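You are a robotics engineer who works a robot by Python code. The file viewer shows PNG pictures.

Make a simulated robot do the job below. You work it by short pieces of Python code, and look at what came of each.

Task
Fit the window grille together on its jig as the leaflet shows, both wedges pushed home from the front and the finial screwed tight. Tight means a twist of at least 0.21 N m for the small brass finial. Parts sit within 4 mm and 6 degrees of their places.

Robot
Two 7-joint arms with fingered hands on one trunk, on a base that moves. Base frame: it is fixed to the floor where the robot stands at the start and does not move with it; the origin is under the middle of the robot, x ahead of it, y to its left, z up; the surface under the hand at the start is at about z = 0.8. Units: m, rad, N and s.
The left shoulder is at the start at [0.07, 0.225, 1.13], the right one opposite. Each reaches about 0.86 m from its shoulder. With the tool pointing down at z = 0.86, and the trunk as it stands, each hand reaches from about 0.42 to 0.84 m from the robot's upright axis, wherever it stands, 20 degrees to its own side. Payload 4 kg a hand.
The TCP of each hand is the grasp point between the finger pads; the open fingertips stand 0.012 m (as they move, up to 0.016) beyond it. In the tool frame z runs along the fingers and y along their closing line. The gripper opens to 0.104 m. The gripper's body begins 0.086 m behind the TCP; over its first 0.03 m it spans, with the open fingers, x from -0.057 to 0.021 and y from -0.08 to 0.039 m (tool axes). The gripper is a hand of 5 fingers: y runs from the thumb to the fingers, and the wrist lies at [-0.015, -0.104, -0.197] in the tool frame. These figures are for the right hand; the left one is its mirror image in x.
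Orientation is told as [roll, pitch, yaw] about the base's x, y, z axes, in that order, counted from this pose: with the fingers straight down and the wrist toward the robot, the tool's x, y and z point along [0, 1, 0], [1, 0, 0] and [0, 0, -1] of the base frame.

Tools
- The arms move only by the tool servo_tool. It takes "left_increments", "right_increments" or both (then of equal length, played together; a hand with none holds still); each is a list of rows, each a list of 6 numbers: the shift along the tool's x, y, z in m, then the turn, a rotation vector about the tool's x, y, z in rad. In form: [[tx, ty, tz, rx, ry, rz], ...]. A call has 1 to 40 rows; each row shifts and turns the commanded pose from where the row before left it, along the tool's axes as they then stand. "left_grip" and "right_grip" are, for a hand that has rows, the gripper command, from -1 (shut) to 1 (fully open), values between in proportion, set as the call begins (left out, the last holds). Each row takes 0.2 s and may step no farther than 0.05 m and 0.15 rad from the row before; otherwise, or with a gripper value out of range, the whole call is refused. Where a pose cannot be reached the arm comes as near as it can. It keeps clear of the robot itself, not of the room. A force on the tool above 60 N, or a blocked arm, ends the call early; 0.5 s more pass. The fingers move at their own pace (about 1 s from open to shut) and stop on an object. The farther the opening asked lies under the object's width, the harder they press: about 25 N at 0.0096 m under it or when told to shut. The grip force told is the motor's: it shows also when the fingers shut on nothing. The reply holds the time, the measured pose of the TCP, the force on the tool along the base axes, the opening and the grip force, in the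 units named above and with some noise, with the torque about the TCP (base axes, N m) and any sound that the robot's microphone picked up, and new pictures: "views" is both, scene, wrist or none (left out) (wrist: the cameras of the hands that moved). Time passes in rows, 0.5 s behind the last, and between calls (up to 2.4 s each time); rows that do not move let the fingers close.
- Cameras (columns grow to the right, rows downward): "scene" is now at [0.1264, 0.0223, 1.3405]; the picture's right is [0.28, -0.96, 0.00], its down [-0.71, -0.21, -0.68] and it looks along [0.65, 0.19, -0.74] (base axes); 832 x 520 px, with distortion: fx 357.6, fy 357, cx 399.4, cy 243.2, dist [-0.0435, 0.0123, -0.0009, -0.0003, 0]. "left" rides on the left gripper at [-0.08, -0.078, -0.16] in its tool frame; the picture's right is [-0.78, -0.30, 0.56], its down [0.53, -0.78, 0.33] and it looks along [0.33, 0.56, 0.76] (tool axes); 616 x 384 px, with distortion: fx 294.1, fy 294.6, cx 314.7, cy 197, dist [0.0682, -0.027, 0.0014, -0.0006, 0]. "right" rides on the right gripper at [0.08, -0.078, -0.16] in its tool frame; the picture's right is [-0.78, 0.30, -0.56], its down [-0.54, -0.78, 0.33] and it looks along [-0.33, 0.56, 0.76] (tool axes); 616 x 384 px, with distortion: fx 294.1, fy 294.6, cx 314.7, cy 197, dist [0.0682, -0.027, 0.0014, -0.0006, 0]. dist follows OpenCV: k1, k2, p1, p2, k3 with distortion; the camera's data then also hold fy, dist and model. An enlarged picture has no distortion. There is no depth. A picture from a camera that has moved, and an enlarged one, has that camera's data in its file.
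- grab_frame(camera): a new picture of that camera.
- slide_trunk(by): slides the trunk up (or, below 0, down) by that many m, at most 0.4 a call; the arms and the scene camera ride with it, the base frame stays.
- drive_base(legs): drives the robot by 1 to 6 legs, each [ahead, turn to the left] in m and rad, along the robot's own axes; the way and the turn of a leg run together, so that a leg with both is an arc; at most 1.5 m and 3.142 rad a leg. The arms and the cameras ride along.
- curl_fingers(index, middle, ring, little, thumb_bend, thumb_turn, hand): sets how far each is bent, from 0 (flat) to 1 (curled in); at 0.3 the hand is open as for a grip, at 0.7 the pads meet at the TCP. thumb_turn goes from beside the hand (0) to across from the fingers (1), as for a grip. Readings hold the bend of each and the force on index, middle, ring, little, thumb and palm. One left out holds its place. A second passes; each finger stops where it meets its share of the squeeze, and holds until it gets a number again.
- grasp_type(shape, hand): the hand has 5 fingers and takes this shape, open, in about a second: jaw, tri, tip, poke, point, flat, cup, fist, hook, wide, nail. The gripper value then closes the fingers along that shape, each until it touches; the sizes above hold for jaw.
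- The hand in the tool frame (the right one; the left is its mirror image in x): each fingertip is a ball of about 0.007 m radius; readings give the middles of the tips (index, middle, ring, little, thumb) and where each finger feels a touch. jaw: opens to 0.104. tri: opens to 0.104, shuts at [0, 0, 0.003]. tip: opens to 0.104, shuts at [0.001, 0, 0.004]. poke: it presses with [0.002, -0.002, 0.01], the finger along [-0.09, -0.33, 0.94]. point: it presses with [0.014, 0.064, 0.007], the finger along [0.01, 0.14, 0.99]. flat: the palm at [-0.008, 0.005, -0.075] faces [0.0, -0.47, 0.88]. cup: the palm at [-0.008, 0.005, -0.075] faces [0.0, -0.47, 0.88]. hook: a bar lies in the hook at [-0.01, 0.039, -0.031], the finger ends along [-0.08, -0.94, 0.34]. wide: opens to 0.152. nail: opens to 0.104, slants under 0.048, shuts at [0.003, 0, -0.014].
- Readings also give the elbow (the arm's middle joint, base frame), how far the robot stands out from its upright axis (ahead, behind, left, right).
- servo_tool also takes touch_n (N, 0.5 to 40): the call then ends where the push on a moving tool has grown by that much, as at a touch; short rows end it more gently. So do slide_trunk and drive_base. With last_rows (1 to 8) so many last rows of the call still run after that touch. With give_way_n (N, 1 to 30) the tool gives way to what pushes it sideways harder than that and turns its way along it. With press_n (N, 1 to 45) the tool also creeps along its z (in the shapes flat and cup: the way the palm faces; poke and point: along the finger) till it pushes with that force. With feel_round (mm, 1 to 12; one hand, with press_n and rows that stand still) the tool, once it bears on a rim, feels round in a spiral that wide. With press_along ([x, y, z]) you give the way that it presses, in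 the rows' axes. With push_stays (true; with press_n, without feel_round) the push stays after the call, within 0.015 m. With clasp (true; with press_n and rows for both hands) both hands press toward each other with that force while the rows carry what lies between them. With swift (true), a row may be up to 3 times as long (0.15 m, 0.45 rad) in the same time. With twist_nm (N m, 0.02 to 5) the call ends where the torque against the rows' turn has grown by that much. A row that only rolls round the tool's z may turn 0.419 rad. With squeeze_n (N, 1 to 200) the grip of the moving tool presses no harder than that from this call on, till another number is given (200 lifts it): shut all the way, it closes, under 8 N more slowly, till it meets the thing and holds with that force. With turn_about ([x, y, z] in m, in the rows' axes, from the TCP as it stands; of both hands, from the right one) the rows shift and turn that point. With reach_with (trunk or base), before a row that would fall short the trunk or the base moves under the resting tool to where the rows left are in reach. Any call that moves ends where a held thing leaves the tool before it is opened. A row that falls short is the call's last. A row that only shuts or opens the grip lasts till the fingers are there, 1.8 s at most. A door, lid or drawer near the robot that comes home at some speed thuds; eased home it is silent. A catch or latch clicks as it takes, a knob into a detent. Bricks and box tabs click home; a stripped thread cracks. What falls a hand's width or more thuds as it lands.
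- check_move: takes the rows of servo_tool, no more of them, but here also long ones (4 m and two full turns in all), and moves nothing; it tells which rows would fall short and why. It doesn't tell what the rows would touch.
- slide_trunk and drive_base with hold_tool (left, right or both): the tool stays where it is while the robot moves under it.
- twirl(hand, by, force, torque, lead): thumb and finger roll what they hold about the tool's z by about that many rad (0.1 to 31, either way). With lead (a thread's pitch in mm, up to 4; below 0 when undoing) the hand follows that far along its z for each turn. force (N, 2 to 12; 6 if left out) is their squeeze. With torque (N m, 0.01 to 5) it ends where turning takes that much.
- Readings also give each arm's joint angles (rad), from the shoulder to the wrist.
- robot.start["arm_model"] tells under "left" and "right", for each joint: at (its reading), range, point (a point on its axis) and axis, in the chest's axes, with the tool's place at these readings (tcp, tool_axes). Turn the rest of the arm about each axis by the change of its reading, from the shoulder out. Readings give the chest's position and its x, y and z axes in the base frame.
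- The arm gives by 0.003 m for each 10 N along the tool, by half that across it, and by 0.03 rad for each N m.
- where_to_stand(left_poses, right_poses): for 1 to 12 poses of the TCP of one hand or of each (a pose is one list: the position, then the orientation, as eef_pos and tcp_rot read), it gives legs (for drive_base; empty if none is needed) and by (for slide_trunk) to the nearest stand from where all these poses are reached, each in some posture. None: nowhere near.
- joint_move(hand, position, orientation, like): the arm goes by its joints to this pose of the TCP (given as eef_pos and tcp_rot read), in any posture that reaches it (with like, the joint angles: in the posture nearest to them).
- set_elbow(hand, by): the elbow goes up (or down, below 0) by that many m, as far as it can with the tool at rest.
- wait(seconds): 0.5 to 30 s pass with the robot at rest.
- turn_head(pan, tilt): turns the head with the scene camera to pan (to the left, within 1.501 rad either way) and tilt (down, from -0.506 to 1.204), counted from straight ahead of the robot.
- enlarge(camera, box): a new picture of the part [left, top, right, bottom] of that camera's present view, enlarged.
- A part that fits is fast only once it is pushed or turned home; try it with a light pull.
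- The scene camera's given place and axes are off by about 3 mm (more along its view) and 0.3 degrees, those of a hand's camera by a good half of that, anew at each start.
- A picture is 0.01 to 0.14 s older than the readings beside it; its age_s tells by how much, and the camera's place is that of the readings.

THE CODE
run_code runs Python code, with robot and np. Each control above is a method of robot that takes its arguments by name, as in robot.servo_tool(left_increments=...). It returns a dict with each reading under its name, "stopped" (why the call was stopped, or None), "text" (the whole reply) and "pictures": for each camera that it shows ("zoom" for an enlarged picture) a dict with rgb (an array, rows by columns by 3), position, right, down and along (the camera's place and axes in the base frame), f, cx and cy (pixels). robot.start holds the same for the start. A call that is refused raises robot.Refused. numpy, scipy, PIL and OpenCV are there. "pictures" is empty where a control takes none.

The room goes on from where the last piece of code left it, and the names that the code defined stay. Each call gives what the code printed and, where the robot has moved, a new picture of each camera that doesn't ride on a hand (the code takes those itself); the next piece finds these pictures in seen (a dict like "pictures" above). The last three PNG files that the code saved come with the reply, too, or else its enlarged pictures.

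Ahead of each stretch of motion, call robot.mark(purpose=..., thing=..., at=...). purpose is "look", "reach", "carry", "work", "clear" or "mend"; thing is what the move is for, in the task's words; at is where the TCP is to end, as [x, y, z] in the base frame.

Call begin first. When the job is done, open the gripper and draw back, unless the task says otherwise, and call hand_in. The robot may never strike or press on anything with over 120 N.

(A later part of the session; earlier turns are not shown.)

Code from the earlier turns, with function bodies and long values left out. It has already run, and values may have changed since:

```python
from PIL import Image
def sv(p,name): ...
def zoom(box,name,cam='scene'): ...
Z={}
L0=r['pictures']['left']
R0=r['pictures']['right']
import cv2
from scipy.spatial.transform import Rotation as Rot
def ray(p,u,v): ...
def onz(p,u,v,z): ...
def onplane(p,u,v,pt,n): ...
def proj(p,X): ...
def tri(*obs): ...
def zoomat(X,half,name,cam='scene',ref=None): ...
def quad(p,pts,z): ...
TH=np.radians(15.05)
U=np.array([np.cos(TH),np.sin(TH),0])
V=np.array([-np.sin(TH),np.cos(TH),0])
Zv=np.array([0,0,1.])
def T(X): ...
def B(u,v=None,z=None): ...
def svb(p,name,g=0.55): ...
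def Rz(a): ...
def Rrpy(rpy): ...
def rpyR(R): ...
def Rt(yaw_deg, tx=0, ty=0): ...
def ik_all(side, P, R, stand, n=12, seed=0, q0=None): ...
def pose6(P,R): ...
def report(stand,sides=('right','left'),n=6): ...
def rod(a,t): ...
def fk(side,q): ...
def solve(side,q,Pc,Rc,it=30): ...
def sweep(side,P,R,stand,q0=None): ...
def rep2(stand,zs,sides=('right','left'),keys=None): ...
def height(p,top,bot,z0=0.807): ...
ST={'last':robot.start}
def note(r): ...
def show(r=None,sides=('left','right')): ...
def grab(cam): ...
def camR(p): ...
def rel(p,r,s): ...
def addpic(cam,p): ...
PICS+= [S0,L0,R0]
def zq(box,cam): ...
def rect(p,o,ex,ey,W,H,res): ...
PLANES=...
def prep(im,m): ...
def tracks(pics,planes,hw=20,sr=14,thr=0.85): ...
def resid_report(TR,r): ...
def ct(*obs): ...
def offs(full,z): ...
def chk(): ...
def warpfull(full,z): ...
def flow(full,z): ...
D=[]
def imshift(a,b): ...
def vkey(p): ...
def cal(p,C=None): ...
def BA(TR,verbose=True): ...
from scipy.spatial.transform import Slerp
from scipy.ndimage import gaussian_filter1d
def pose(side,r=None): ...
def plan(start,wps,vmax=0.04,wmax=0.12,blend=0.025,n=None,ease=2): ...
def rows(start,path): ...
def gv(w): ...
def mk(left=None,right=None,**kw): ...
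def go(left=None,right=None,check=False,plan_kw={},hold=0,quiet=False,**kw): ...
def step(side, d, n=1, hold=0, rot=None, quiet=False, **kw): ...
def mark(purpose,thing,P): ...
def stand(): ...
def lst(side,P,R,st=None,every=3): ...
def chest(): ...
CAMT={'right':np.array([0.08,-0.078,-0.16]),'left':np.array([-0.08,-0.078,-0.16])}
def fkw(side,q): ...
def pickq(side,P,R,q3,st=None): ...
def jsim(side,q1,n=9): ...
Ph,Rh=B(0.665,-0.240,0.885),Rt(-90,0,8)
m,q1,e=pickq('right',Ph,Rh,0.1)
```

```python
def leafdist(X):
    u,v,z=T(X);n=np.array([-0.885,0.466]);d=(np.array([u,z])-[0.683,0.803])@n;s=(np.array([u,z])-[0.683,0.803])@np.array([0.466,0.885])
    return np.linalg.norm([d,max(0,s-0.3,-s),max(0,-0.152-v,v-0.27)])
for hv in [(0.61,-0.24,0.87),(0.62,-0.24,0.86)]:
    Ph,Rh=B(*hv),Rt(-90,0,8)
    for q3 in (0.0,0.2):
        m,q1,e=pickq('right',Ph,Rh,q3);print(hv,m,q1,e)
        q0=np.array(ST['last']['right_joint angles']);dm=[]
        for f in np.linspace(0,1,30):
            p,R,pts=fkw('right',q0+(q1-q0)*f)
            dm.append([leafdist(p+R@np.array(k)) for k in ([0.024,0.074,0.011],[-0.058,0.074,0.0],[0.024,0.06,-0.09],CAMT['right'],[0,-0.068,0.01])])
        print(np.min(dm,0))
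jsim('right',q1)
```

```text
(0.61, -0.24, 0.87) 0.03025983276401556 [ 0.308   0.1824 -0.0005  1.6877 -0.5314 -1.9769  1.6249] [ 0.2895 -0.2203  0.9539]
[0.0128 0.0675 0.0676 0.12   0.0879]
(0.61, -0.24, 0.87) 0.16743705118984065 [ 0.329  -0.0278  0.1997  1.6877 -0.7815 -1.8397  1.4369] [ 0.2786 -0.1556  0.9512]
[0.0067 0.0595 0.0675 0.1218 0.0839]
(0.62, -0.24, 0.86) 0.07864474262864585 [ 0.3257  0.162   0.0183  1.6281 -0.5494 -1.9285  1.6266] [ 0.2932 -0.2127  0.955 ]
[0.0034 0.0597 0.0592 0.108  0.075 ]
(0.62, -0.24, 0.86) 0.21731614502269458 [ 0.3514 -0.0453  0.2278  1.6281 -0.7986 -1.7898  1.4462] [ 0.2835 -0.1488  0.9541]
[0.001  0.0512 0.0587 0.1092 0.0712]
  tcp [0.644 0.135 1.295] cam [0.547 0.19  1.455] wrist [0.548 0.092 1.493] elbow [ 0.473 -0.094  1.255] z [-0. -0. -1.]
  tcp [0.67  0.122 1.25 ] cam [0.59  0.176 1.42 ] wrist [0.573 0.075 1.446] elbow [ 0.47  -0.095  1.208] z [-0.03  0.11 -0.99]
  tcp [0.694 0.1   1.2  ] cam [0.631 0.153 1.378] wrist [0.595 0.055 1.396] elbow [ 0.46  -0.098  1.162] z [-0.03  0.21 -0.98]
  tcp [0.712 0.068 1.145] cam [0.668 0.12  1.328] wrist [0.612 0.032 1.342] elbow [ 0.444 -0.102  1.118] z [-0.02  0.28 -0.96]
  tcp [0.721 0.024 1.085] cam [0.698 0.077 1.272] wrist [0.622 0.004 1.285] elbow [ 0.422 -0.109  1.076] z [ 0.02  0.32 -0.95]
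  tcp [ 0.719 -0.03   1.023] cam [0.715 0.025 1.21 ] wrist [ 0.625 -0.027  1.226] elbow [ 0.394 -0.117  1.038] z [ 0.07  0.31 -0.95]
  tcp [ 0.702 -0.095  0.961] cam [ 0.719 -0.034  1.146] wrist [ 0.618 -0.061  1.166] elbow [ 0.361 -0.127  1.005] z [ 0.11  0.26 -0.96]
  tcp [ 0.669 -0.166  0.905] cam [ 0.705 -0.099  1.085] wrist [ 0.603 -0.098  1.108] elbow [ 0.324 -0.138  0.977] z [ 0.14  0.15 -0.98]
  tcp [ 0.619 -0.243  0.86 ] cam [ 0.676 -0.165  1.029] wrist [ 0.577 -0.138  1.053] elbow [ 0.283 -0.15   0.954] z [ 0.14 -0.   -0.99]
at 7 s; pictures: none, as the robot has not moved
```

```python
mark('reach','bottom rail',B(0.696,-0.244,0.816))
r=note(robot.turn_head(pan=-0.22,tilt=0.95))
r=go(right=[(B(0.60,0.03,1.06),Rt(-25,15,8))],right_grip=gv(0.056))
print(r['right_fingertips'])
o=lst('right',*pose('right'))
R2=grab('right');sv(R2,'a.png')
```

```text
t 10.3 stopped None chest [0.0297, 0.0075, 1.2548]
  right T [0.6006 0.0308 1.0591] yaw,ru,rv [-26.92   7.97  14.99] F [-1.2  0.6  0.5] M [-0.04  0.01  0.  ] w 0.055 gf 0.0 elb [ 0.471 -0.28   1.182]
    q [1.274, 0.572, -1.134, 1.799, 0.953, -1.855, 1.792] ff [0.1, 0.0, 0.0, 0.0, 0.1, 0.0]
  > right joints allow a turn about the tool's z of: [1.92, -4.189]
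[[0.0053, 0.0345, 0.0033], [-0.0108, 0.0351, 0.0038], [-0.0265, 0.0359, -0.0001], [-0.043, 0.038, -0.0119], [-0.0004, -0.0354, 0.0026]]
  m0.05 [ 2.3   0.31 -2.51  1.8   1.74 -0.87  2.01] [ 0.425 -0.214  1.453]
  m0.30 [ 2.13  0.47 -2.26  1.8   1.56 -1.1   2.03] [ 0.45  -0.255  1.405]
  m0.58 [ 1.93  0.58 -1.99  1.8   1.4  -1.32  2.01] [ 0.467 -0.28   1.348]
  m0.49 [ 1.71  0.63 -1.69  1.8   1.26 -1.52  1.96] [ 0.476 -0.291  1.29 ]
  m0.31 [ 1.48  0.63 -1.4   1.8   1.11 -1.7   1.89] [ 0.478 -0.289  1.232]
  m0.14 [ 1.26  0.57 -1.11  1.8   0.94 -1.87  1.78] [ 0.472 -0.275  1.175]
  m0.03 [ 1.13  0.5  -0.93  1.8   0.81 -1.98  1.69] [ 0.465 -0.258  1.139]
at 10 s; pictures: scene, a.png
```

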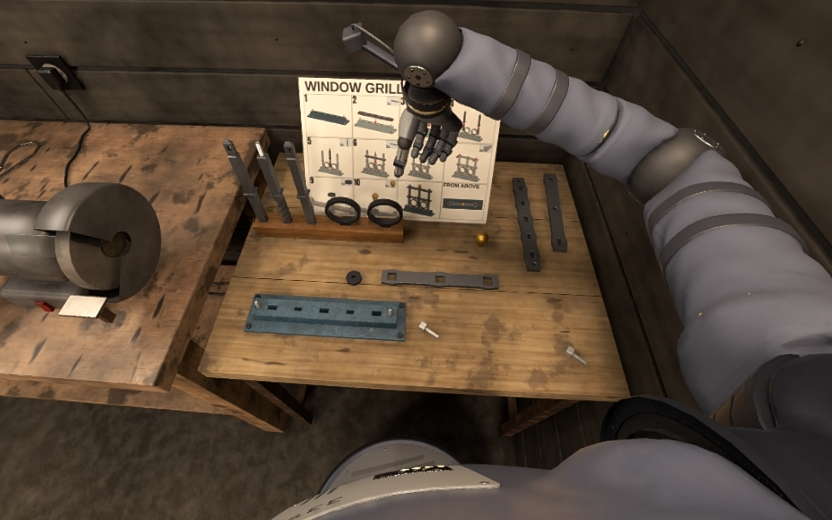

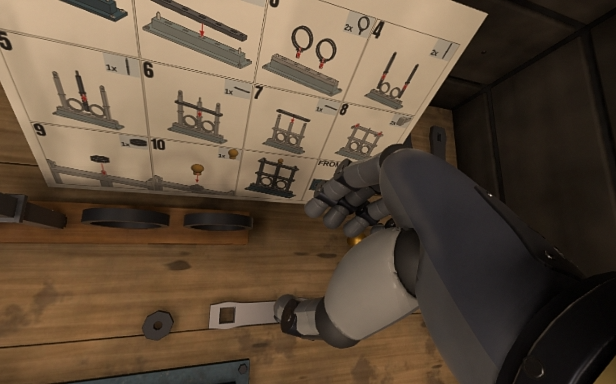

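```python
S2=grab('scene');PICS+=[R2]
Z['hand']=zq([320,5,500,185],'scene');svb(Z['hand'],'a.png')
Z['R2a']=addpic('right',zq([0,180,320,384],'right'));Z['S2a']=addpic('scene',zq([230,215,520,360],'scene'));Z['S2b']=addpic('scene',zq([420,150,620,290],'scene'))
def jcheck(side,q1):
    q0=np.array(ST['last'][side+'_joint angles']);dm=[]
    for f in np.linspace(0,1,30):
        p,R,pts=fkw(side,q0+(q1-q0)*f)
        dm.append([leafdist(p+R@np.array(k)) for k in ([0.024,0.05,0.011],[-0.058,0.05,0.0],[0.024,0.06,-0.09],CAMT[side],[0,-0.045,0.01])]+[T(pts[3])[1],T(pts[3])[2],p[2]])
    print('leaf dist, elbow v, z, tcp z min',np.min(dm,0).round(3))
for hv in [(0.66,-0.24,0.875),(0.64,-0.24,0.87)]:
    Ph,Rh=B(*hv),Rt(-90,0,8)
    for q3 in (0.15,0.3):
        m,q1,e=pickq('right',Ph,Rh,q3);print(hv,m,q1,e);jcheck('right',q1)
jsim('right',q1)
```

```text
(0.66, -0.24, 0.875) 0.15719356805489304 [ 0.4613  0.0733  0.1298  1.493  -0.6817 -1.8499  1.5225] [ 0.326  -0.1762  0.9692]
leaf dist, elbow v, z, tcp z min [ 0.004  0.06   0.074  0.084  0.041 -0.278  0.969  0.875]
(0.66, -0.24, 0.875) 0.2550813032946391 [ 0.4885 -0.0568  0.2818  1.493  -0.8503 -1.752   1.4182] [ 0.322  -0.1358  0.9727]
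leaf dist, elbow v, z, tcp z min [ 0.002  0.054  0.079  0.084  0.037 -0.278  0.973  0.875]
(0.64, -0.24, 0.87) 0.17155138912974888 [ 0.4064  0.0189  0.175   1.5718 -0.7404 -1.8356  1.4794] [ 0.3061 -0.1643  0.9597]
leaf dist, elbow v, z, tcp z min [ 0.011  0.066  0.082  0.099  0.053 -0.278  0.96   0.87 ]
(0.64, -0.24, 0.87) 0.2795141059962818 [ 0.4407 -0.1158  0.3243  1.5718 -0.9012 -1.7276  1.3767] [ 0.3029 -0.122   0.9659]
leaf dist, elbow v, z, tcp z min [ 0.008  0.059  0.085  0.099  0.048 -0.278  0.966  0.87 ]
  tcp [0.6   0.03  1.058] cam [0.594 0.094 1.242] wrist [0.535 0.012 1.271] elbow [ 0.472 -0.278  1.179] z [-0.17  0.24 -0.96]
  tcp [0.635 0.056 1.084] cam [0.604 0.1   1.271] wrist [0.539 0.017 1.282] elbow [ 0.468 -0.254  1.149] z [-0.02  0.35 -0.94]
  tcp [0.67  0.062 1.105] cam [0.621 0.09  1.291] wrist [0.548 0.013 1.286] elbow [ 0.459 -0.232  1.118] z [ 0.12  0.44 -0.89]
  tcp [0.703 0.046 1.113] cam [0.643 0.067 1.298] wrist [0.562 0.001 1.281] elbow [ 0.444 -0.211  1.087] z [ 0.24  0.48 -0.84]
  tcp [0.73  0.008 1.102] cam [0.67  0.032 1.286] wrist [ 0.579 -0.019  1.265] elbow [ 0.425 -0.191  1.057] z [ 0.34  0.46 -0.82]
  tcp [ 0.745 -0.047  1.068] cam [ 0.695 -0.012  1.253] wrist [ 0.596 -0.044  1.234] elbow [ 0.4   -0.172  1.029] z [ 0.41  0.39 -0.83]
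  tcp [ 0.739 -0.111  1.013] cam [ 0.712 -0.062  1.199] wrist [ 0.607 -0.074  1.19 ] elbow [ 0.372 -0.155  1.004] z [ 0.4   0.28 -0.87]
  tcp [ 0.704 -0.179  0.943] cam [ 0.714 -0.114  1.127] wrist [ 0.609 -0.106  1.132] elbow [ 0.339 -0.139  0.983] z [ 0.32  0.14 -0.94]
  tcp [ 0.639 -0.243  0.87 ] cam [ 0.696 -0.165  1.039] wrist [ 0.597 -0.138  1.063] elbow [ 0.302 -0.123  0.966] z [ 0.14 -0.   -0.99]
at 10 s; pictures: a.png
```

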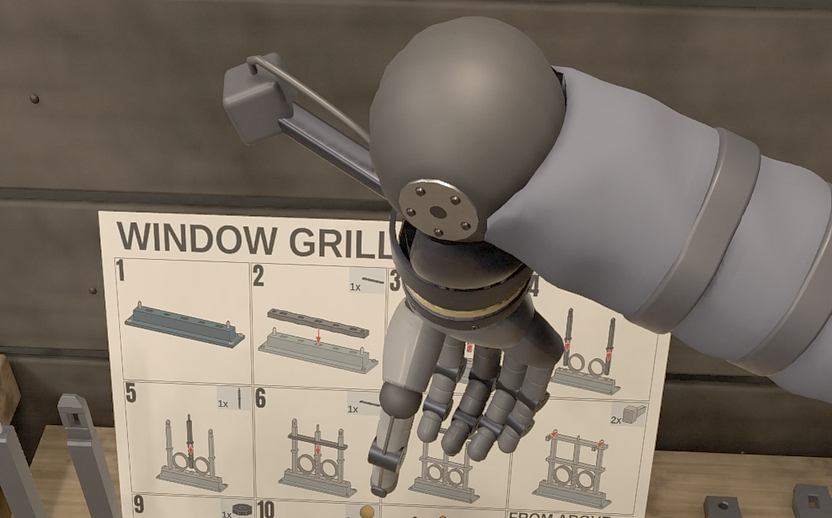

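```python
def jmetric(side,q1):
    q0=np.array(ST['last'][side+'_joint angles']);dm=[];ps=[]
    for f in np.linspace(0,1,25):
        p,R,pts=fkw(side,q0+(q1-q0)*f);ps.append(p)
        dm.append([min(leafdist(p+R@np.array(k)) for k in ([0.013,0.042,0.011],[-0.05,0.045,0.0],[0.02,0.055,-0.05],[0,-0.045,0.01])),T(pts[3])[1],p[2]])
    return np.min(dm,0),np.linalg.norm(np.diff(ps,axis=0),axis=1).sum()
for hv in [(0.58,-0.24,0.86),(0.60,-0.24,0.86),(0.62,-0.245,0.855)]:
  for lean in (8,0):
    o=sweep('right',B(*hv),Rt(-90,0,lean),stand())
    for q3 in (0.05,0.25):
        m,q1,e=min(o,key=lambda x:abs(x[1][2]-q3));print(hv,lean,round(m,2),q1.round(2),e.round(2),jmetric('right',q1))
```

```text
(0.58, -0.24, 0.86) 8 0.03 [ 0.22  0.13  0.03  1.79 -0.59 -1.97  1.6 ] [ 0.26 -0.21  0.94] (array([ 0.0555, -0.2777,  0.8599]), np.float64(0.4091433307678055))
(0.58, -0.24, 0.86) 8 0.19 [ 0.24 -0.09  0.22  1.79 -0.82 -1.82  1.41] [ 0.25 -0.15  0.94] (array([ 0.0473, -0.2777,  0.8599]), np.float64(0.4923008551579221))
(0.58, -0.24, 0.86) 0 0.03 [ 0.31  0.02  0.15  1.69 -0.74 -1.98  1.39] [ 0.28 -0.17  0.95] (array([ 0.048 , -0.2777,  0.8599]), np.float64(0.45497083202816535))
(0.58, -0.24, 0.86) 0 0.08 [ 0.32 -0.05  0.22  1.69 -0.83 -1.93  1.34] [ 0.27 -0.15  0.95] (array([ 0.0453, -0.2777,  0.8599]), np.float64(0.48563884761370757))
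(0.6, -0.24, 0.86) 8 0.07 [ 0.27  0.11  0.06  1.72 -0.61 -1.94  1.58] [ 0.27 -0.2   0.94] (array([ 0.0429, -0.2777,  0.8599]), np.float64(0.4238118193904605))
(0.6, -0.24, 0.86) 8 0.23 [ 0.31 -0.1   0.26  1.72 -0.85 -1.78  1.4 ] [ 0.27 -0.14  0.95] (array([ 0.0354, -0.2777,  0.8599]), np.float64(0.5139467271641844))
(0.6, -0.24, 0.86) 0 0.02 [ 0.36  0.07  0.12  1.61 -0.69 -1.99  1.44] [ 0.3  -0.18  0.95] (array([ 0.0386, -0.2777,  0.8599]), np.float64(0.4478209497239927))
(0.6, -0.24, 0.86) 0 0.12 [ 0.38 -0.07  0.26  1.61 -0.86 -1.89  1.33] [ 0.29 -0.14  0.96] (array([ 0.0332, -0.2777,  0.8599]), np.float64(0.5083612148614787))
(0.62, -0.245, 0.855) 8 0.09 [ 0.32  0.17  0.02  1.63 -0.54 -1.92  1.63] [ 0.29 -0.22  0.95] (array([ 0.0301, -0.2777,  0.8549]), np.float64(0.4262222757613721))
(0.62, -0.245, 0.855) 8 0.22 [ 0.34 -0.04  0.23  1.63 -0.79 -1.78  1.45] [ 0.28 -0.15  0.95] (array([ 0.0225, -0.2777,  0.8549]), np.float64(0.5075137402802381))
(0.62, -0.245, 0.855) 0 0.0 [ 0.4   0.18  0.02  1.52 -0.52 -2.01  1.55] [ 0.32 -0.21  0.96] (array([ 0.0293, -0.2777,  0.8549]), np.float64(0.4293268769760674))
(0.62, -0.245, 0.855) 0 0.13 [ 0.42 -0.01  0.23  1.52 -0.79 -1.88  1.38] [ 0.31 -0.15  0.96] (array([ 0.0211, -0.2777,  0.8549]), np.float64(0.5057995265035278))
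at 10 s; pictures: none, as the robot has not moved
```

```python
def jm(side,P,R,q):
    r=note(robot.joint_move(hand=side,position=[float(x) for x in P],orientation=[float(x) for x in rpyR(R)],like=[float(x) for x in q]));show(r,[side]);return r
Ph,Rh=B(0.60,-0.242,0.865),Rt(-90,0,8)
m,q1,e=pickq('right',Ph,Rh,0.15);print(m,q1,e,jmetric('right',q1))
r=jm('right',Ph,Rh,q1)
R3=grab('right');svb(R3,'a.png',0.7)
```

```text
0.10223684746727724 [ 0.2815  0.0525  0.1185  1.7261 -0.6859 -1.9049  1.5061] [ 0.2726 -0.1845  0.944 ] (array([ 0.0425, -0.2777,  0.8649]), np.float64(0.44467721579015324))
t 13.0 stopped None chest [0.0296, 0.0091, 1.2563]
  right T [ 0.5998 -0.2426  0.8639] yaw,ru,rv [-89.82   8.08   0.  ] F [-1.   0.7  0.1] M [-0.03 -0.    0.  ] w 0.0545 gf 0.0 elb [ 0.271 -0.191  0.946]
    q [0.278, 0.077, 0.091, 1.721, -0.654, -1.913, 1.532] ff [0.0, 0.0, 0.1, 0.0, 0.0, 0.0]
at 13 s; pictures: scene, a.png
```

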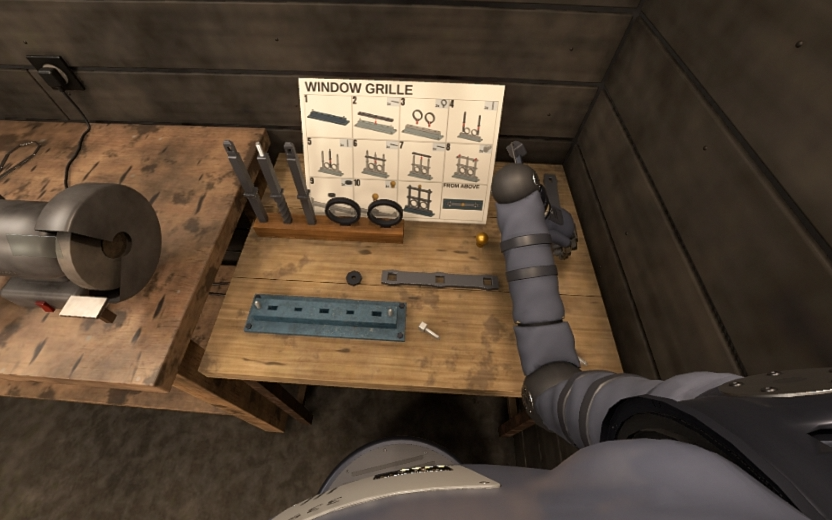

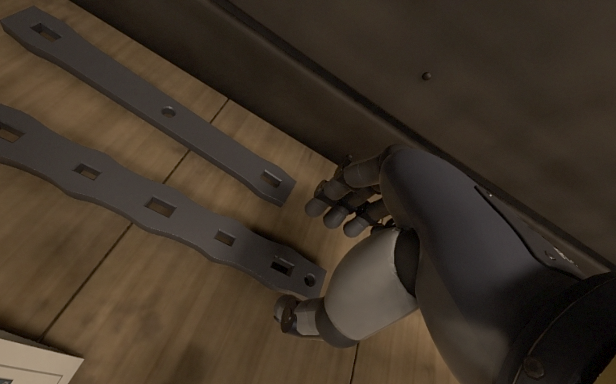

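```python
addpic('right',R3)
Z['R3a']=addpic('right',zq([0,80,340,310],'right'));svb(Z['R3a'],'a.png')
PLANES['rails']=(B(0.87,-0.20,0.8135),-V,-U,330,660,0.0005)
TR=tracks(PICS,['table','leaf','jigtop','rails']);X,r,idx=BA(TR)
Xt=np.array([x for x,(n,_) in zip(X,TR) if n=='table']);print(np.percentile(Xt[:,2],[5,10,25,50,75,90]))
chk()
def topview(ps,uc,vc,z,du,dv,res=0.00025,g=0.55,grid=0.01):
    ims=[]
    for p in ps:
        W=int(dv/res);H=int(du/res);o=B(uc+du/2,vc+dv/2,z)
        im,m=rect(cal(p),o,-V,-U,W,H,res);im=(255*(im/255.)**g).astype(np.uint8).copy()
        cv2.line(im,(W//2,0),(W//2,H),(255,0,0),1);cv2.line(im,(0,H//2),(W,H//2),(255,0,0),1)
        ims.append(im)
    return ims
ims=topview([Z['R3a'],Z['S2b'],Z['rails'],Z['Rrails']],0.696,-0.244,0.8145,0.29,0.05,0.0003)
Image.fromarray(np.hstack(ims)).save('b.png')
```

```text
tracks 778 obs 3510 median res mm 0.15905235276199564
scene [ 0.5  0.6 -2.2 -2.9 -1.4 -3.3] +- [0.8 1.  1.  1.5 1.4 1.5]
left [ 0.6 -0.5  1.3  0.1 -1.   1.5] +- [0.9 0.8 1.  1.5 1.4 1.5]
right [ 0.3  0.1 -1.4  1.5 -0.9 -0.7] +- [0.7 0.7 1.  1.3 1.2 1.4]
   scene [0.126 0.022 1.34 ] [-0.2 -0.2  0.2 -0.  -0.1 -0.2] 788 0.18
   scene [0.141 0.057 1.457] [ 0.3  0.1  0.1 -0.3 -0.4 -0.4] 567 0.2
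   right [0.55  0.04  1.325] [-0.1 -0.5  0.3 -0.3 -0.5  1.2] 335 0.18
   scene [0.125 0.093 1.468] [-0.1  0.2 -0.4 -0.2  0.3  0.1] 714 0.19
   left [0.417 0.242 1.332] [ 0.4  0.2 -0.7 -0.2  0.7  1. ] 301 0.16
   right [0.675 0.012 1.034] [ 0.5  0.2 -0.3  1.   0.6 -1.3] 133 0.27
   right [0.548 0.245 1.242] [-0.4 -0.8 -0.4  0.1 -0.1  0.2] 253 0.08
   right [0.479 0.328 1.456] [-0.   1.1  0.1 -0.1 -0.3 -0.4] 341 0.09
   left [0.258 0.428 1.463] [-0.3 -0.3  1.   0.2 -1.1 -0.4] 78 0.14
[0.8015 0.8024 0.8029 0.8097 0.8381 0.9015]
pinL (array([0.4255, 0.3029, 0.8563]), array([0.04, 0.06, 0.11]))
pinR (array([0.4275, 0.0522, 0.8552]), array([0.01, 0.13, 0.12]))
h1 (array([0.4254, 0.2771, 0.8379]), array([0.18, 0.44, 0.28]))
h5 (array([0.4271, 0.0782, 0.8365]), array([0.22, 0.46, 0.25]))
midL (array([0.5232, 0.0565, 0.8123]), array([0.05, 0.05]))
midR (array([ 0.5251, -0.1419,  0.8123]), array([0.12, 0.12]))
bot far (array([ 0.8213, -0.2438,  0.8149]), array([0.01, 0.01]))
bot near (array([ 0.5715, -0.2435,  0.8146]), array([0.18, 0.18]))
stud (array([0.6344, 0.2977, 1.0562]), array([0.2 , 0.29, 0.17]))
at 13 s; pictures: a.png, b.png
```

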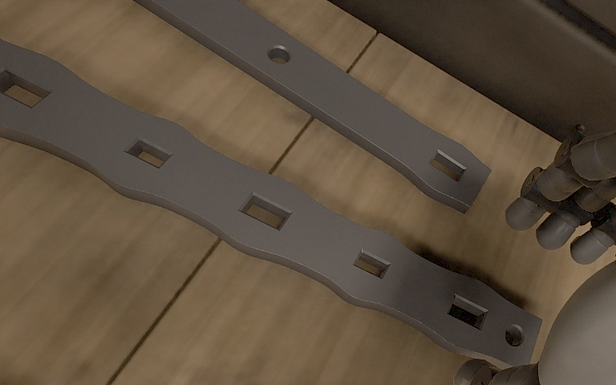

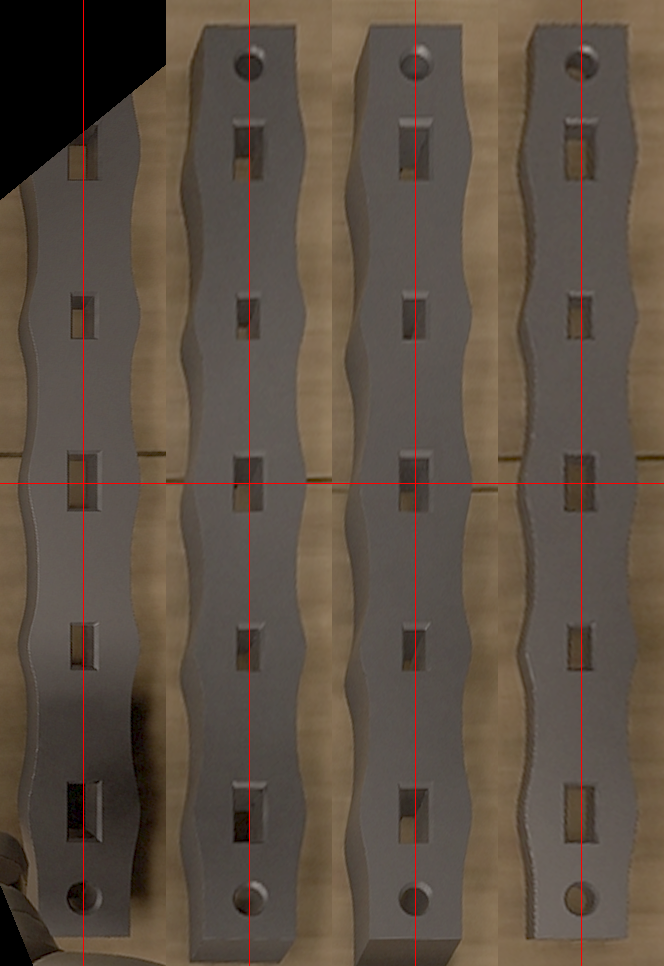

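```python
TZ=0.8027
Xl=T(np.array([x for x,(n,_) in zip(X,TR) if n=='leaf']))
Xl=Xl[np.abs((Xl[:,0]-0.683)*-0.885+(Xl[:,2]-0.807)*0.466)<0.006]
A=np.c_[np.ones(len(Xl)),Xl[:,1],Xl[:,2]-0.98];co=np.linalg.lstsq(A,Xl[:,0],rcond=None)[0];print('u=',co,len(Xl))
LN=np.array([1,-co[1],-co[2]]);LN/=np.linalg.norm(LN);LP=B(co[0],0,0.98)
S3=grab('scene')
for uv in [(504,85),(488,222)]: print('edge',T(onplane(cal(S3),*uv,LP,B(LN))))
# housing corners from the scene picture of the hand (depth of the lens)
ph=cal(Z['hand']);lens=cal(R2)['position'];print('lens px',proj(ph,lens),'mm/px',1e3*((lens-ph['position'])@ph['along'])/ph['f'])
Rc=camR(R2)
box=np.array([[a*0.0125,b*0.0125,c] for a in(-1,1) for b in (-1,1) for c in (0,-0.025)])
im=(255*(Z['hand']['rgb']/255.)**0.55).astype(np.uint8).copy()
for q in proj(ph,lens+box@Rc.T): cv2.circle(im,(int(q[0]),int(q[1])),2,(255,0,0),-1)
Image.fromarray(im[0:220,150:450]).resize((900,660)).save('a.png')
Rct=Rrpy([0,0,0]).T@np.eye(3)
RCT={'right':pose('right')[1].T@camR(R3)}
for lean in (6,8,10,12):
  for tx in (0,-2):
    R=Rt(-90,tx,lean);P=B(0.6964,-0.2438,0.8155);C=P+(CAMT['right']+box@RCT['right'].T)@R.T
    tips=np.array(ST['last']['right_fingertips']);tips[:,1]=np.sign(tips[:,1])*0.024
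    print(lean,tx,'clear',(-(T(C)-T(LP))@LN).min().round(4),'vmax',T(C)[:,1].max().round(3),'tips z',((tips@R.T)[:,2]*1e3).round(1))
```

```text
u= [ 0.7798 -0.0065  0.5781] 172
edge [ 0.8308 -0.1491  1.0666]
edge [ 0.6834 -0.1559  0.8116]
lens px [273.8832 126.2137] mm/px 0.43333959512691117
6 0 clear 0.0054 vmax -0.139 tips z [-3.4 -4.9 -2.7  7.3 -2.6]
6 -2 clear 0.004 vmax -0.132 tips z [-2.6 -4.1 -1.8  8.2 -3.5]
8 0 clear 0.0118 vmax -0.139 tips z [-3.2 -5.3 -3.6  5.8 -2.6]
8 -2 clear 0.0104 vmax -0.132 tips z [-2.3 -4.4 -2.7  6.6 -3.5]
10 0 clear 0.0181 vmax -0.139 tips z [-3.  -5.6 -4.5  4.3 -2.6]
10 -2 clear 0.0168 vmax -0.132 tips z [-2.1 -4.8 -3.7  5.1 -3.5]
12 0 clear 0.0245 vmax -0.139 tips z [-2.7 -6.  -5.4  2.7 -2.6]
12 -2 clear 0.0232 vmax -0.132 tips z [-1.9 -5.1 -4.6  3.5 -3.5]
at 13 s; pictures: a.png
```

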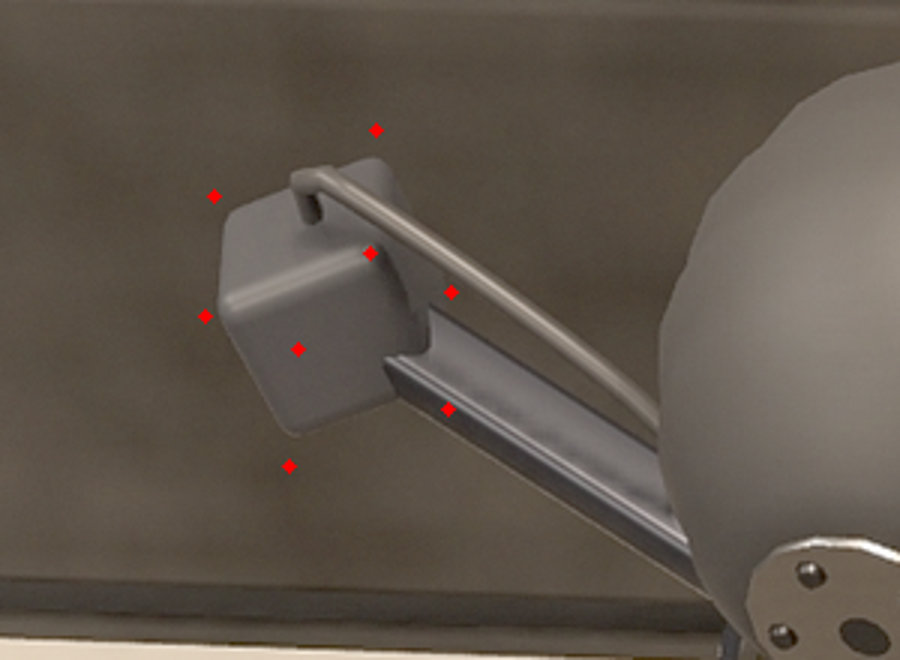

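```python
Rg=Rt(-90,-1,7)
r=go(right=[(B(0.68,-0.2438,0.85),Rg),(B(0.6964,-0.2438,0.838),Rg),(B(0.6964,-0.2438,0.822),Rg)],plan_kw=dict(vmax=0.025,blend=0.008))
r=step('right',[0,0,-0.011],n=6,touch_n=2.5)
R4=grab('right');Z['R4']=zq([180,150,420,330],'right');svb(Z['R4'],'a.png')
```

```text
t 14.8 stopped None chest [0.0296, 0.0091, 1.2563]
  right T [ 0.695  -0.245   0.8226] yaw,ru,rv [-90.13   6.82  -1.27] F [ 0.4 -0.   0.1] M [ 0.01  0.02 -0.01] w 0.0545 gf 0.0 elb [ 0.35  -0.179  0.99 ]
    q [0.553, 0.101, 0.106, 1.161, -0.651, -1.682, 1.663] ff [0.0, 0.1, 0.0, 0.0, 0.0, 0.1]
  > right joints allow a turn about the tool's z of: [1.047, -3.665]
t 16.4 stopped None chest [0.0295, 0.0091, 1.2563]
  right T [ 0.6948 -0.2432  0.8124] yaw,ru,rv [-90.13   6.93  -1.27] F [0.5 0.2 1. ] M [0.   0.01 0.02] w 0.0545 gf 0.0 elb [ 0.349 -0.18   0.986]
    q [0.55, 0.099, 0.108, 1.133, -0.651, -1.656, 1.682] ff [0.0, 1.3, 0.0, 0.1, 0.1, 0.0]
  > right joints allow a turn about the tool's z of: [1.047, -3.665]
at 16 s; pictures: scene, a.png
```

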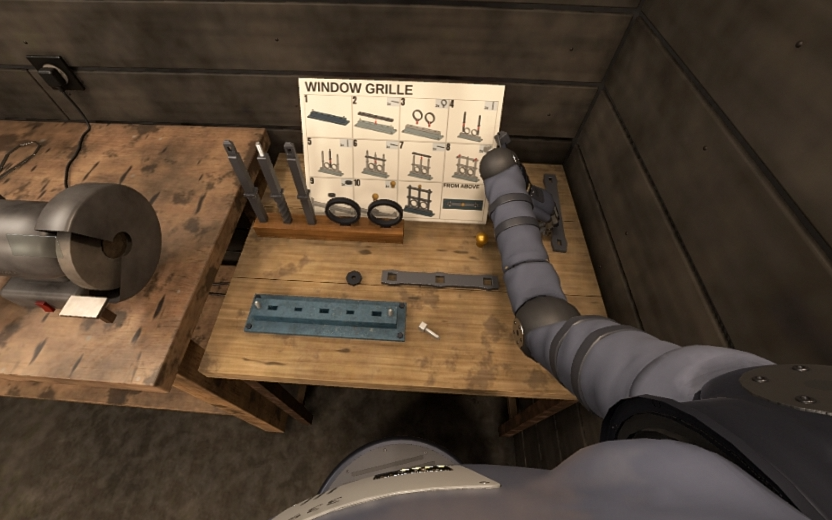

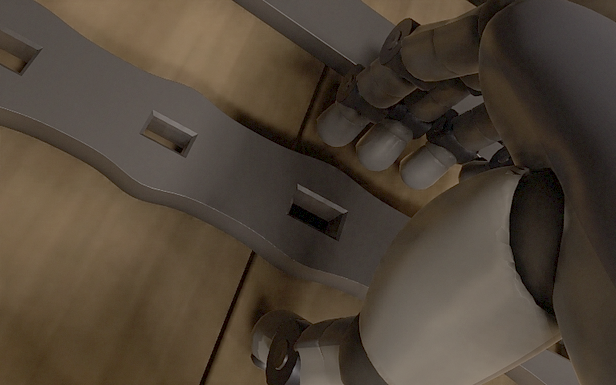

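```python
def toolfromcam(p,side):
    pc=p if not p.get('caled') else p
    R=camR(p)@RCT[side].T;return np.array(p['position'])-R@CAMT[side],R
# average mount rotation from all readings so far
def mount(side,pairs):
    Rs=[Rrpy(r[side+'_tcp_rot']).T@camR(p) for r,p in pairs];ts=[Rrpy(r[side+'_tcp_rot']).T@(p['position']-np.array(r[side+'_eef_pos'])) for r,p in pairs]
    return Rot.from_matrix(Rs).mean().as_matrix(),np.mean(ts,0)
PAIRS={'right':[(robot.start,R0),(D[0][0],D[0][1]['right']),(D[3][0],D[3][1]['right']),(ST['last'],R4)],'left':[(robot.start,L0),(D[0][0],D[0][1]['left']),(D[3][0],D[3][1]['left'])]}
for s in PAIRS: RCT[s],t=mount(s,PAIRS[s]);print(s,t,RCT[s].T)
pc=cal(Z['R4']);P,R=pose('right')
for uv in [(318,212),(168,134)]:
    X=onz(pc,*uv,0.8137);print(T(X),R.T@(X-P))
print(T(toolfromcam(R4,'right')[0]),T(P));print(ST['last']['right_fingertips'])
```

```text
right [ 0.0806 -0.0784 -0.1596] [[-0.7765  0.2966 -0.556 ]
 [-0.535  -0.7764  0.333 ]
 [-0.333   0.5561  0.7615]]
left [-0.0803 -0.0774 -0.1611] [[-0.7766 -0.295   0.5567]
 [ 0.534  -0.7771  0.3331]
 [ 0.3343  0.556   0.761 ]]
[ 0.6992 -0.2432  0.8137] [ 0.0045  0.0001 -0.0008]
[ 0.7489 -0.2428  0.8137] [ 0.0539 -0.0005  0.0052]
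[ 0.6958 -0.2431  0.8121] [ 0.6948 -0.2432  0.8124]
[[0.0056, 0.0358, 0.004], [-0.0108, 0.0351, 0.0038], [-0.0265, 0.0359, -0.0001], [-0.043, 0.038, -0.0119], [-0.0004, -0.0354, 0.0026]]
at 16 s; pictures: none, as the robot has not moved
```

```python
ims=topview([Z['R4'],R4,Z['R3a'],Z['S2b']],0.72,-0.244,0.8145,0.10,0.06,0.0002)
ims2=topview([Z['R4'],R4,Z['R3a'],Z['S2b']],0.72,-0.244,0.8025,0.10,0.06,0.0002)
Image.fromarray(np.vstack([np.hstack(ims),np.hstack(ims2)])).save('a.png')
print(T(R4['position']),T(P+R@CAMT['right']),Rot.from_matrix((R@RCT['right']).T@camR(R4)).as_rotvec())
pp,RR,_=fkw('right',np.array(ST['last']['right_joint angles']));print(T(pp),Rot.from_matrix(RR@R.T).as_rotvec())
```

```text
[ 0.7561 -0.1617  0.9789] [ 0.7553 -0.1618  0.9791] [ 0.0007 -0.0012 -0.0014]
[ 0.6968 -0.2428  0.8123] [ 0.002  -0.0006  0.0018]
at 16 s; pictures: a.png
```

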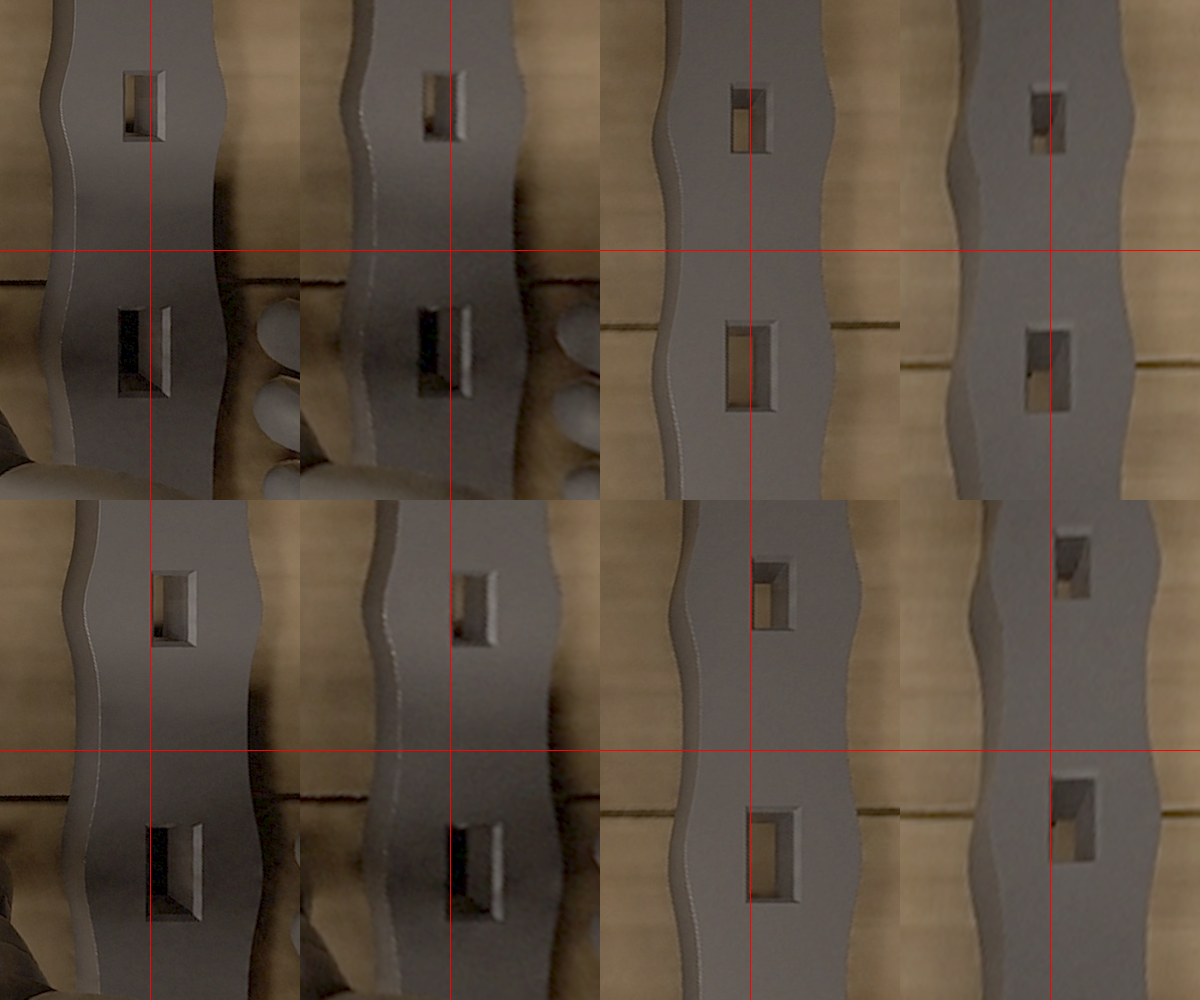

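```python
addpic('right',Z['R4'])
P,R=pose('right')
r=note(robot.servo_tool(right_increments=rows((P,R),[(P+B(0.003,0,0.0008),R)])+[[0.]*6]*5,right_grip=-1));show(r,['right']);print(r['right_fingertips'])
Z['R5']=zq([180,150,420,330],'right');svb(Z['R5'],'a.png')
```

```text
t 18.1 stopped None chest [0.0297, 0.0088, 1.2563]
  right T [ 0.6981 -0.2444  0.8127] yaw,ru,rv [-90.02   6.93  -1.21] F [ 0.5 -1.3  0.7] M [-0.06  0.02  0.05] w 0.0287 gf 25.1 elb [ 0.353 -0.177  0.988]
    q [0.562, 0.101, 0.108, 1.115, -0.651, -1.651, 1.684] ff [6.4, 3.7, 2.7, 0.0, 10.6, 0.1]
  > right joints allow a turn about the tool's z of: [0.873, -3.665]
[[0.006, 0.0223, 0.0041], [-0.0107, 0.0218, 0.0037], [-0.0275, 0.0198, 0.0011], [-0.0429, 0.0189, -0.0127], [0.0006, -0.0201, 0.0033]]
at 18 s; pictures: scene, a.png
```

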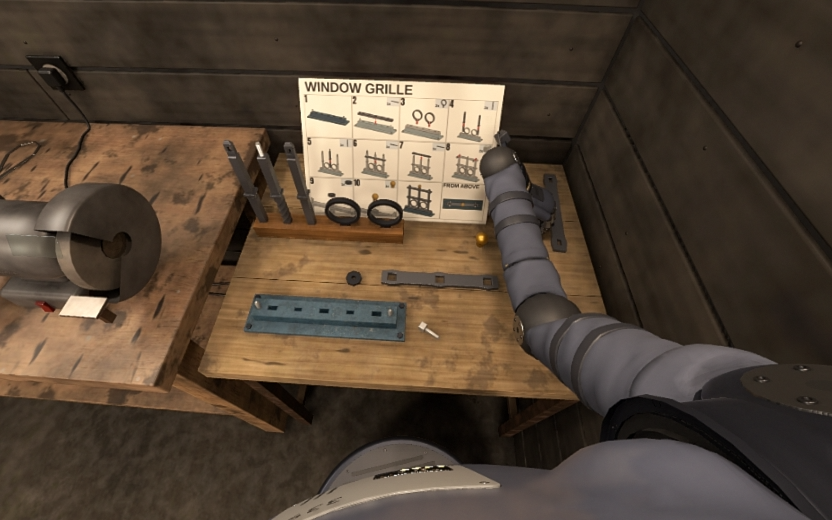

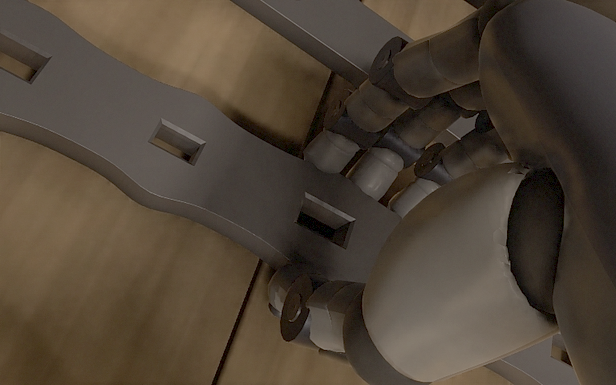

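```python
mark('carry','bottom rail',B(0.427,0.1775,0.848))
r=go(right=[(pose('right')[0]+B(-0.002,0,0.03),pose('right')[1])],plan_kw=dict(vmax=0.01),hold=2);print(r['right_fingertips'])
R6=grab('right');Z['R6']=zq([180,150,420,330],'right');svb(Z['R6'],'a.png');svb(R6,'b.png')
```

```text
t 20.6 stopped None chest [0.0297, 0.0089, 1.2565]
  right T [ 0.6972 -0.2449  0.8415] yaw,ru,rv [-90.2    6.93  -1.15] F [ 0.2  0.1 -6.1] M [-0.02  0.01  0.  ] w 0.0231 gf 24.8 elb [ 0.353 -0.18   0.993]
    q [0.565, 0.103, 0.11, 1.208, -0.656, -1.726, 1.625] ff [12.2, 6.7, 2.8, 0.0, 21.8, 0.0]
  > right joints allow a turn about the tool's z of: [1.222, -3.84]
[[0.0061, 0.0205, 0.0049], [-0.0115, 0.0205, 0.0038], [-0.0282, 0.019, 0.0005], [-0.043, 0.0169, -0.0118], [0.0006, -0.0201, 0.0033]]
at 21 s; pictures: scene, a.png, b.png
```

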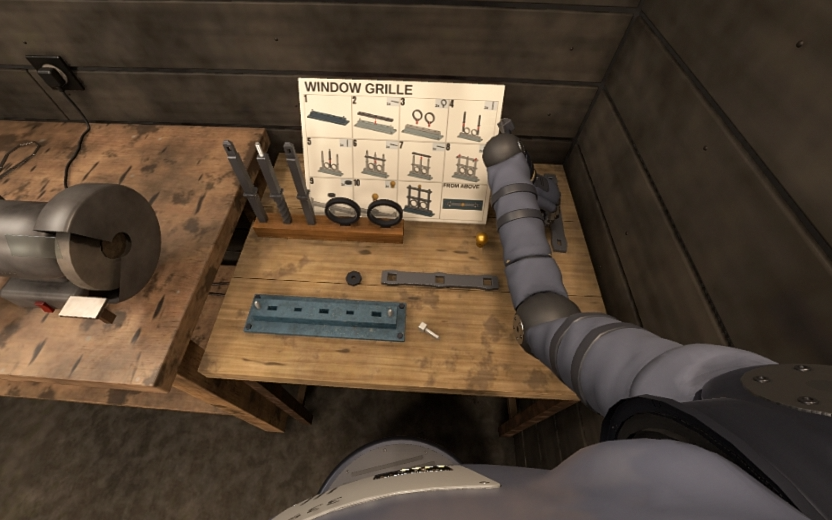

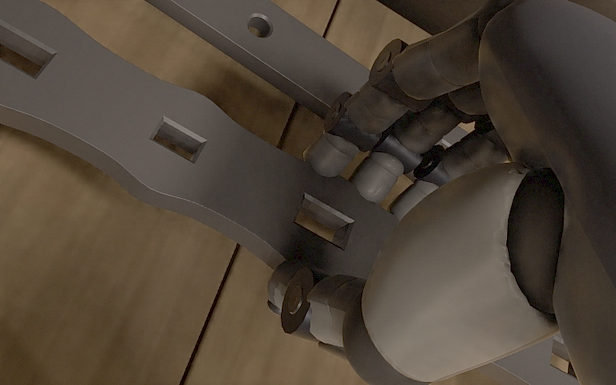

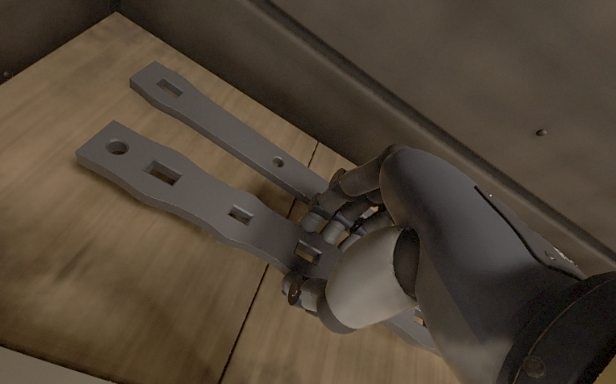

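```python
wp=[(B(0.60,-0.235,0.868),Rt(-82,-1,7)),(B(0.52,-0.12,0.875),Rt(-45,-1,7)),(B(0.45,0.06,0.885),Rt(-8,-1,7)),(B(0.4265,0.1775,0.88),Rt(0,-1,7))]
go(right=wp,check=True)
def simpath(side,wp,**kw):
    # min-norm simulation of the arm along a path
    q=np.array(ST['last'][side+'_joint angles']);c,Rc=chest()
    for i,(P,R) in enumerate(plan(pose(side),wp,**kw)):
        q,J,pts=solve(side,q,Rc.T@(P-c),Rc.T@R)
        if q is None: print('fail',i);return
        if i%3==0: print(i,T(P).round(3),q.round(2),T(c+Rc@pts[3]).round(3))
    print(i,T(P).round(3),q.round(2),T(c+Rc@pts[3]).round(3))
simpath('right',wp)
```

```text
CHECK 19 rows: every row is in reach
right fingertips at the last pose, as now bent (base frame): [[0.383, 0.294, 0.879], [0.388, 0.276, 0.877], [0.391, 0.26, 0.879], [0.393, 0.244, 0.889], [0.344, 0.278, 0.879]]
0 [ 0.685 -0.244  0.845] [ 0.52  0.1   0.11  1.29 -0.65 -1.75  1.59] [ 0.342 -0.18   0.981]
3 [ 0.598 -0.226  0.867] [ 0.24  0.08  0.05  1.79 -0.63 -1.86  1.4 ] [ 0.26  -0.195  0.941]
6 [ 0.552 -0.166  0.872] [ 0.07  0.07 -0.1   2.02 -0.58 -1.82  1.25] [ 0.208 -0.205  0.929]
9 [ 0.511 -0.096  0.876] [-0.03  0.08 -0.29  2.16 -0.54 -1.76  1.12] [ 0.176 -0.213  0.927]
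12 [0.473 0.    0.882] [-0.02  0.05 -0.52  2.17 -0.53 -1.71  1.01] [ 0.172 -0.198  0.926]
15 [0.442 0.102 0.883] [ 0.05 -0.06 -0.72  2.05 -0.54 -1.67  0.95] [ 0.182 -0.157  0.929]
18 [0.426 0.177 0.88 ] [ 0.12 -0.18 -0.82  1.87 -0.57 -1.63  0.98] [ 0.19  -0.111  0.938]
18 [0.426 0.177 0.88 ] [ 0.12 -0.18 -0.82  1.87 -0.57 -1.63  0.98] [ 0.19  -0.111  0.938]
at 21 s; pictures: scene
```

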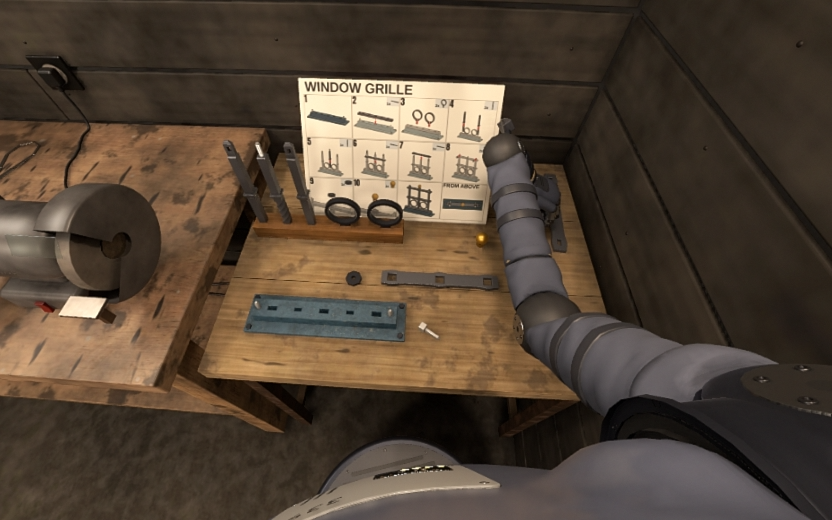

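```python
r=go(right=wp,plan_kw=dict(vmax=0.033,wmax=0.1,ease=3),hold=2)
R7=grab('right');svb(R7,'a.png');S7=grab('scene');L7=grab('left')
Z['S7']=zq([235,270,425,385],'scene');svb(Z['S7'],'b.png')
Z['L7']=zq([500,220,616,330],'left');svb(Z['L7'],'c.png')
```

```text
t 25.9 stopped None chest [0.0301, 0.0083, 1.2571]
  right T [0.4248 0.1775 0.8825] yaw,ru,rv [ 0.14  6.93 -1.04] F [ 0.   0.1 -7.7] M [-0.02 -0.04 -0.01] w 0.0231 gf 25.0 elb [ 0.263 -0.138  0.946]
    q [0.319, -0.028, -1.002, 1.871, -0.36, -1.754, 1.216] ff [12.8, 8.2, 2.6, 0.0, 22.9, 0.0]
  > right joints allow a turn about the tool's z of: [0.175, -4.712]
at 26 s; pictures: scene, a.png, b.png, c.png
```

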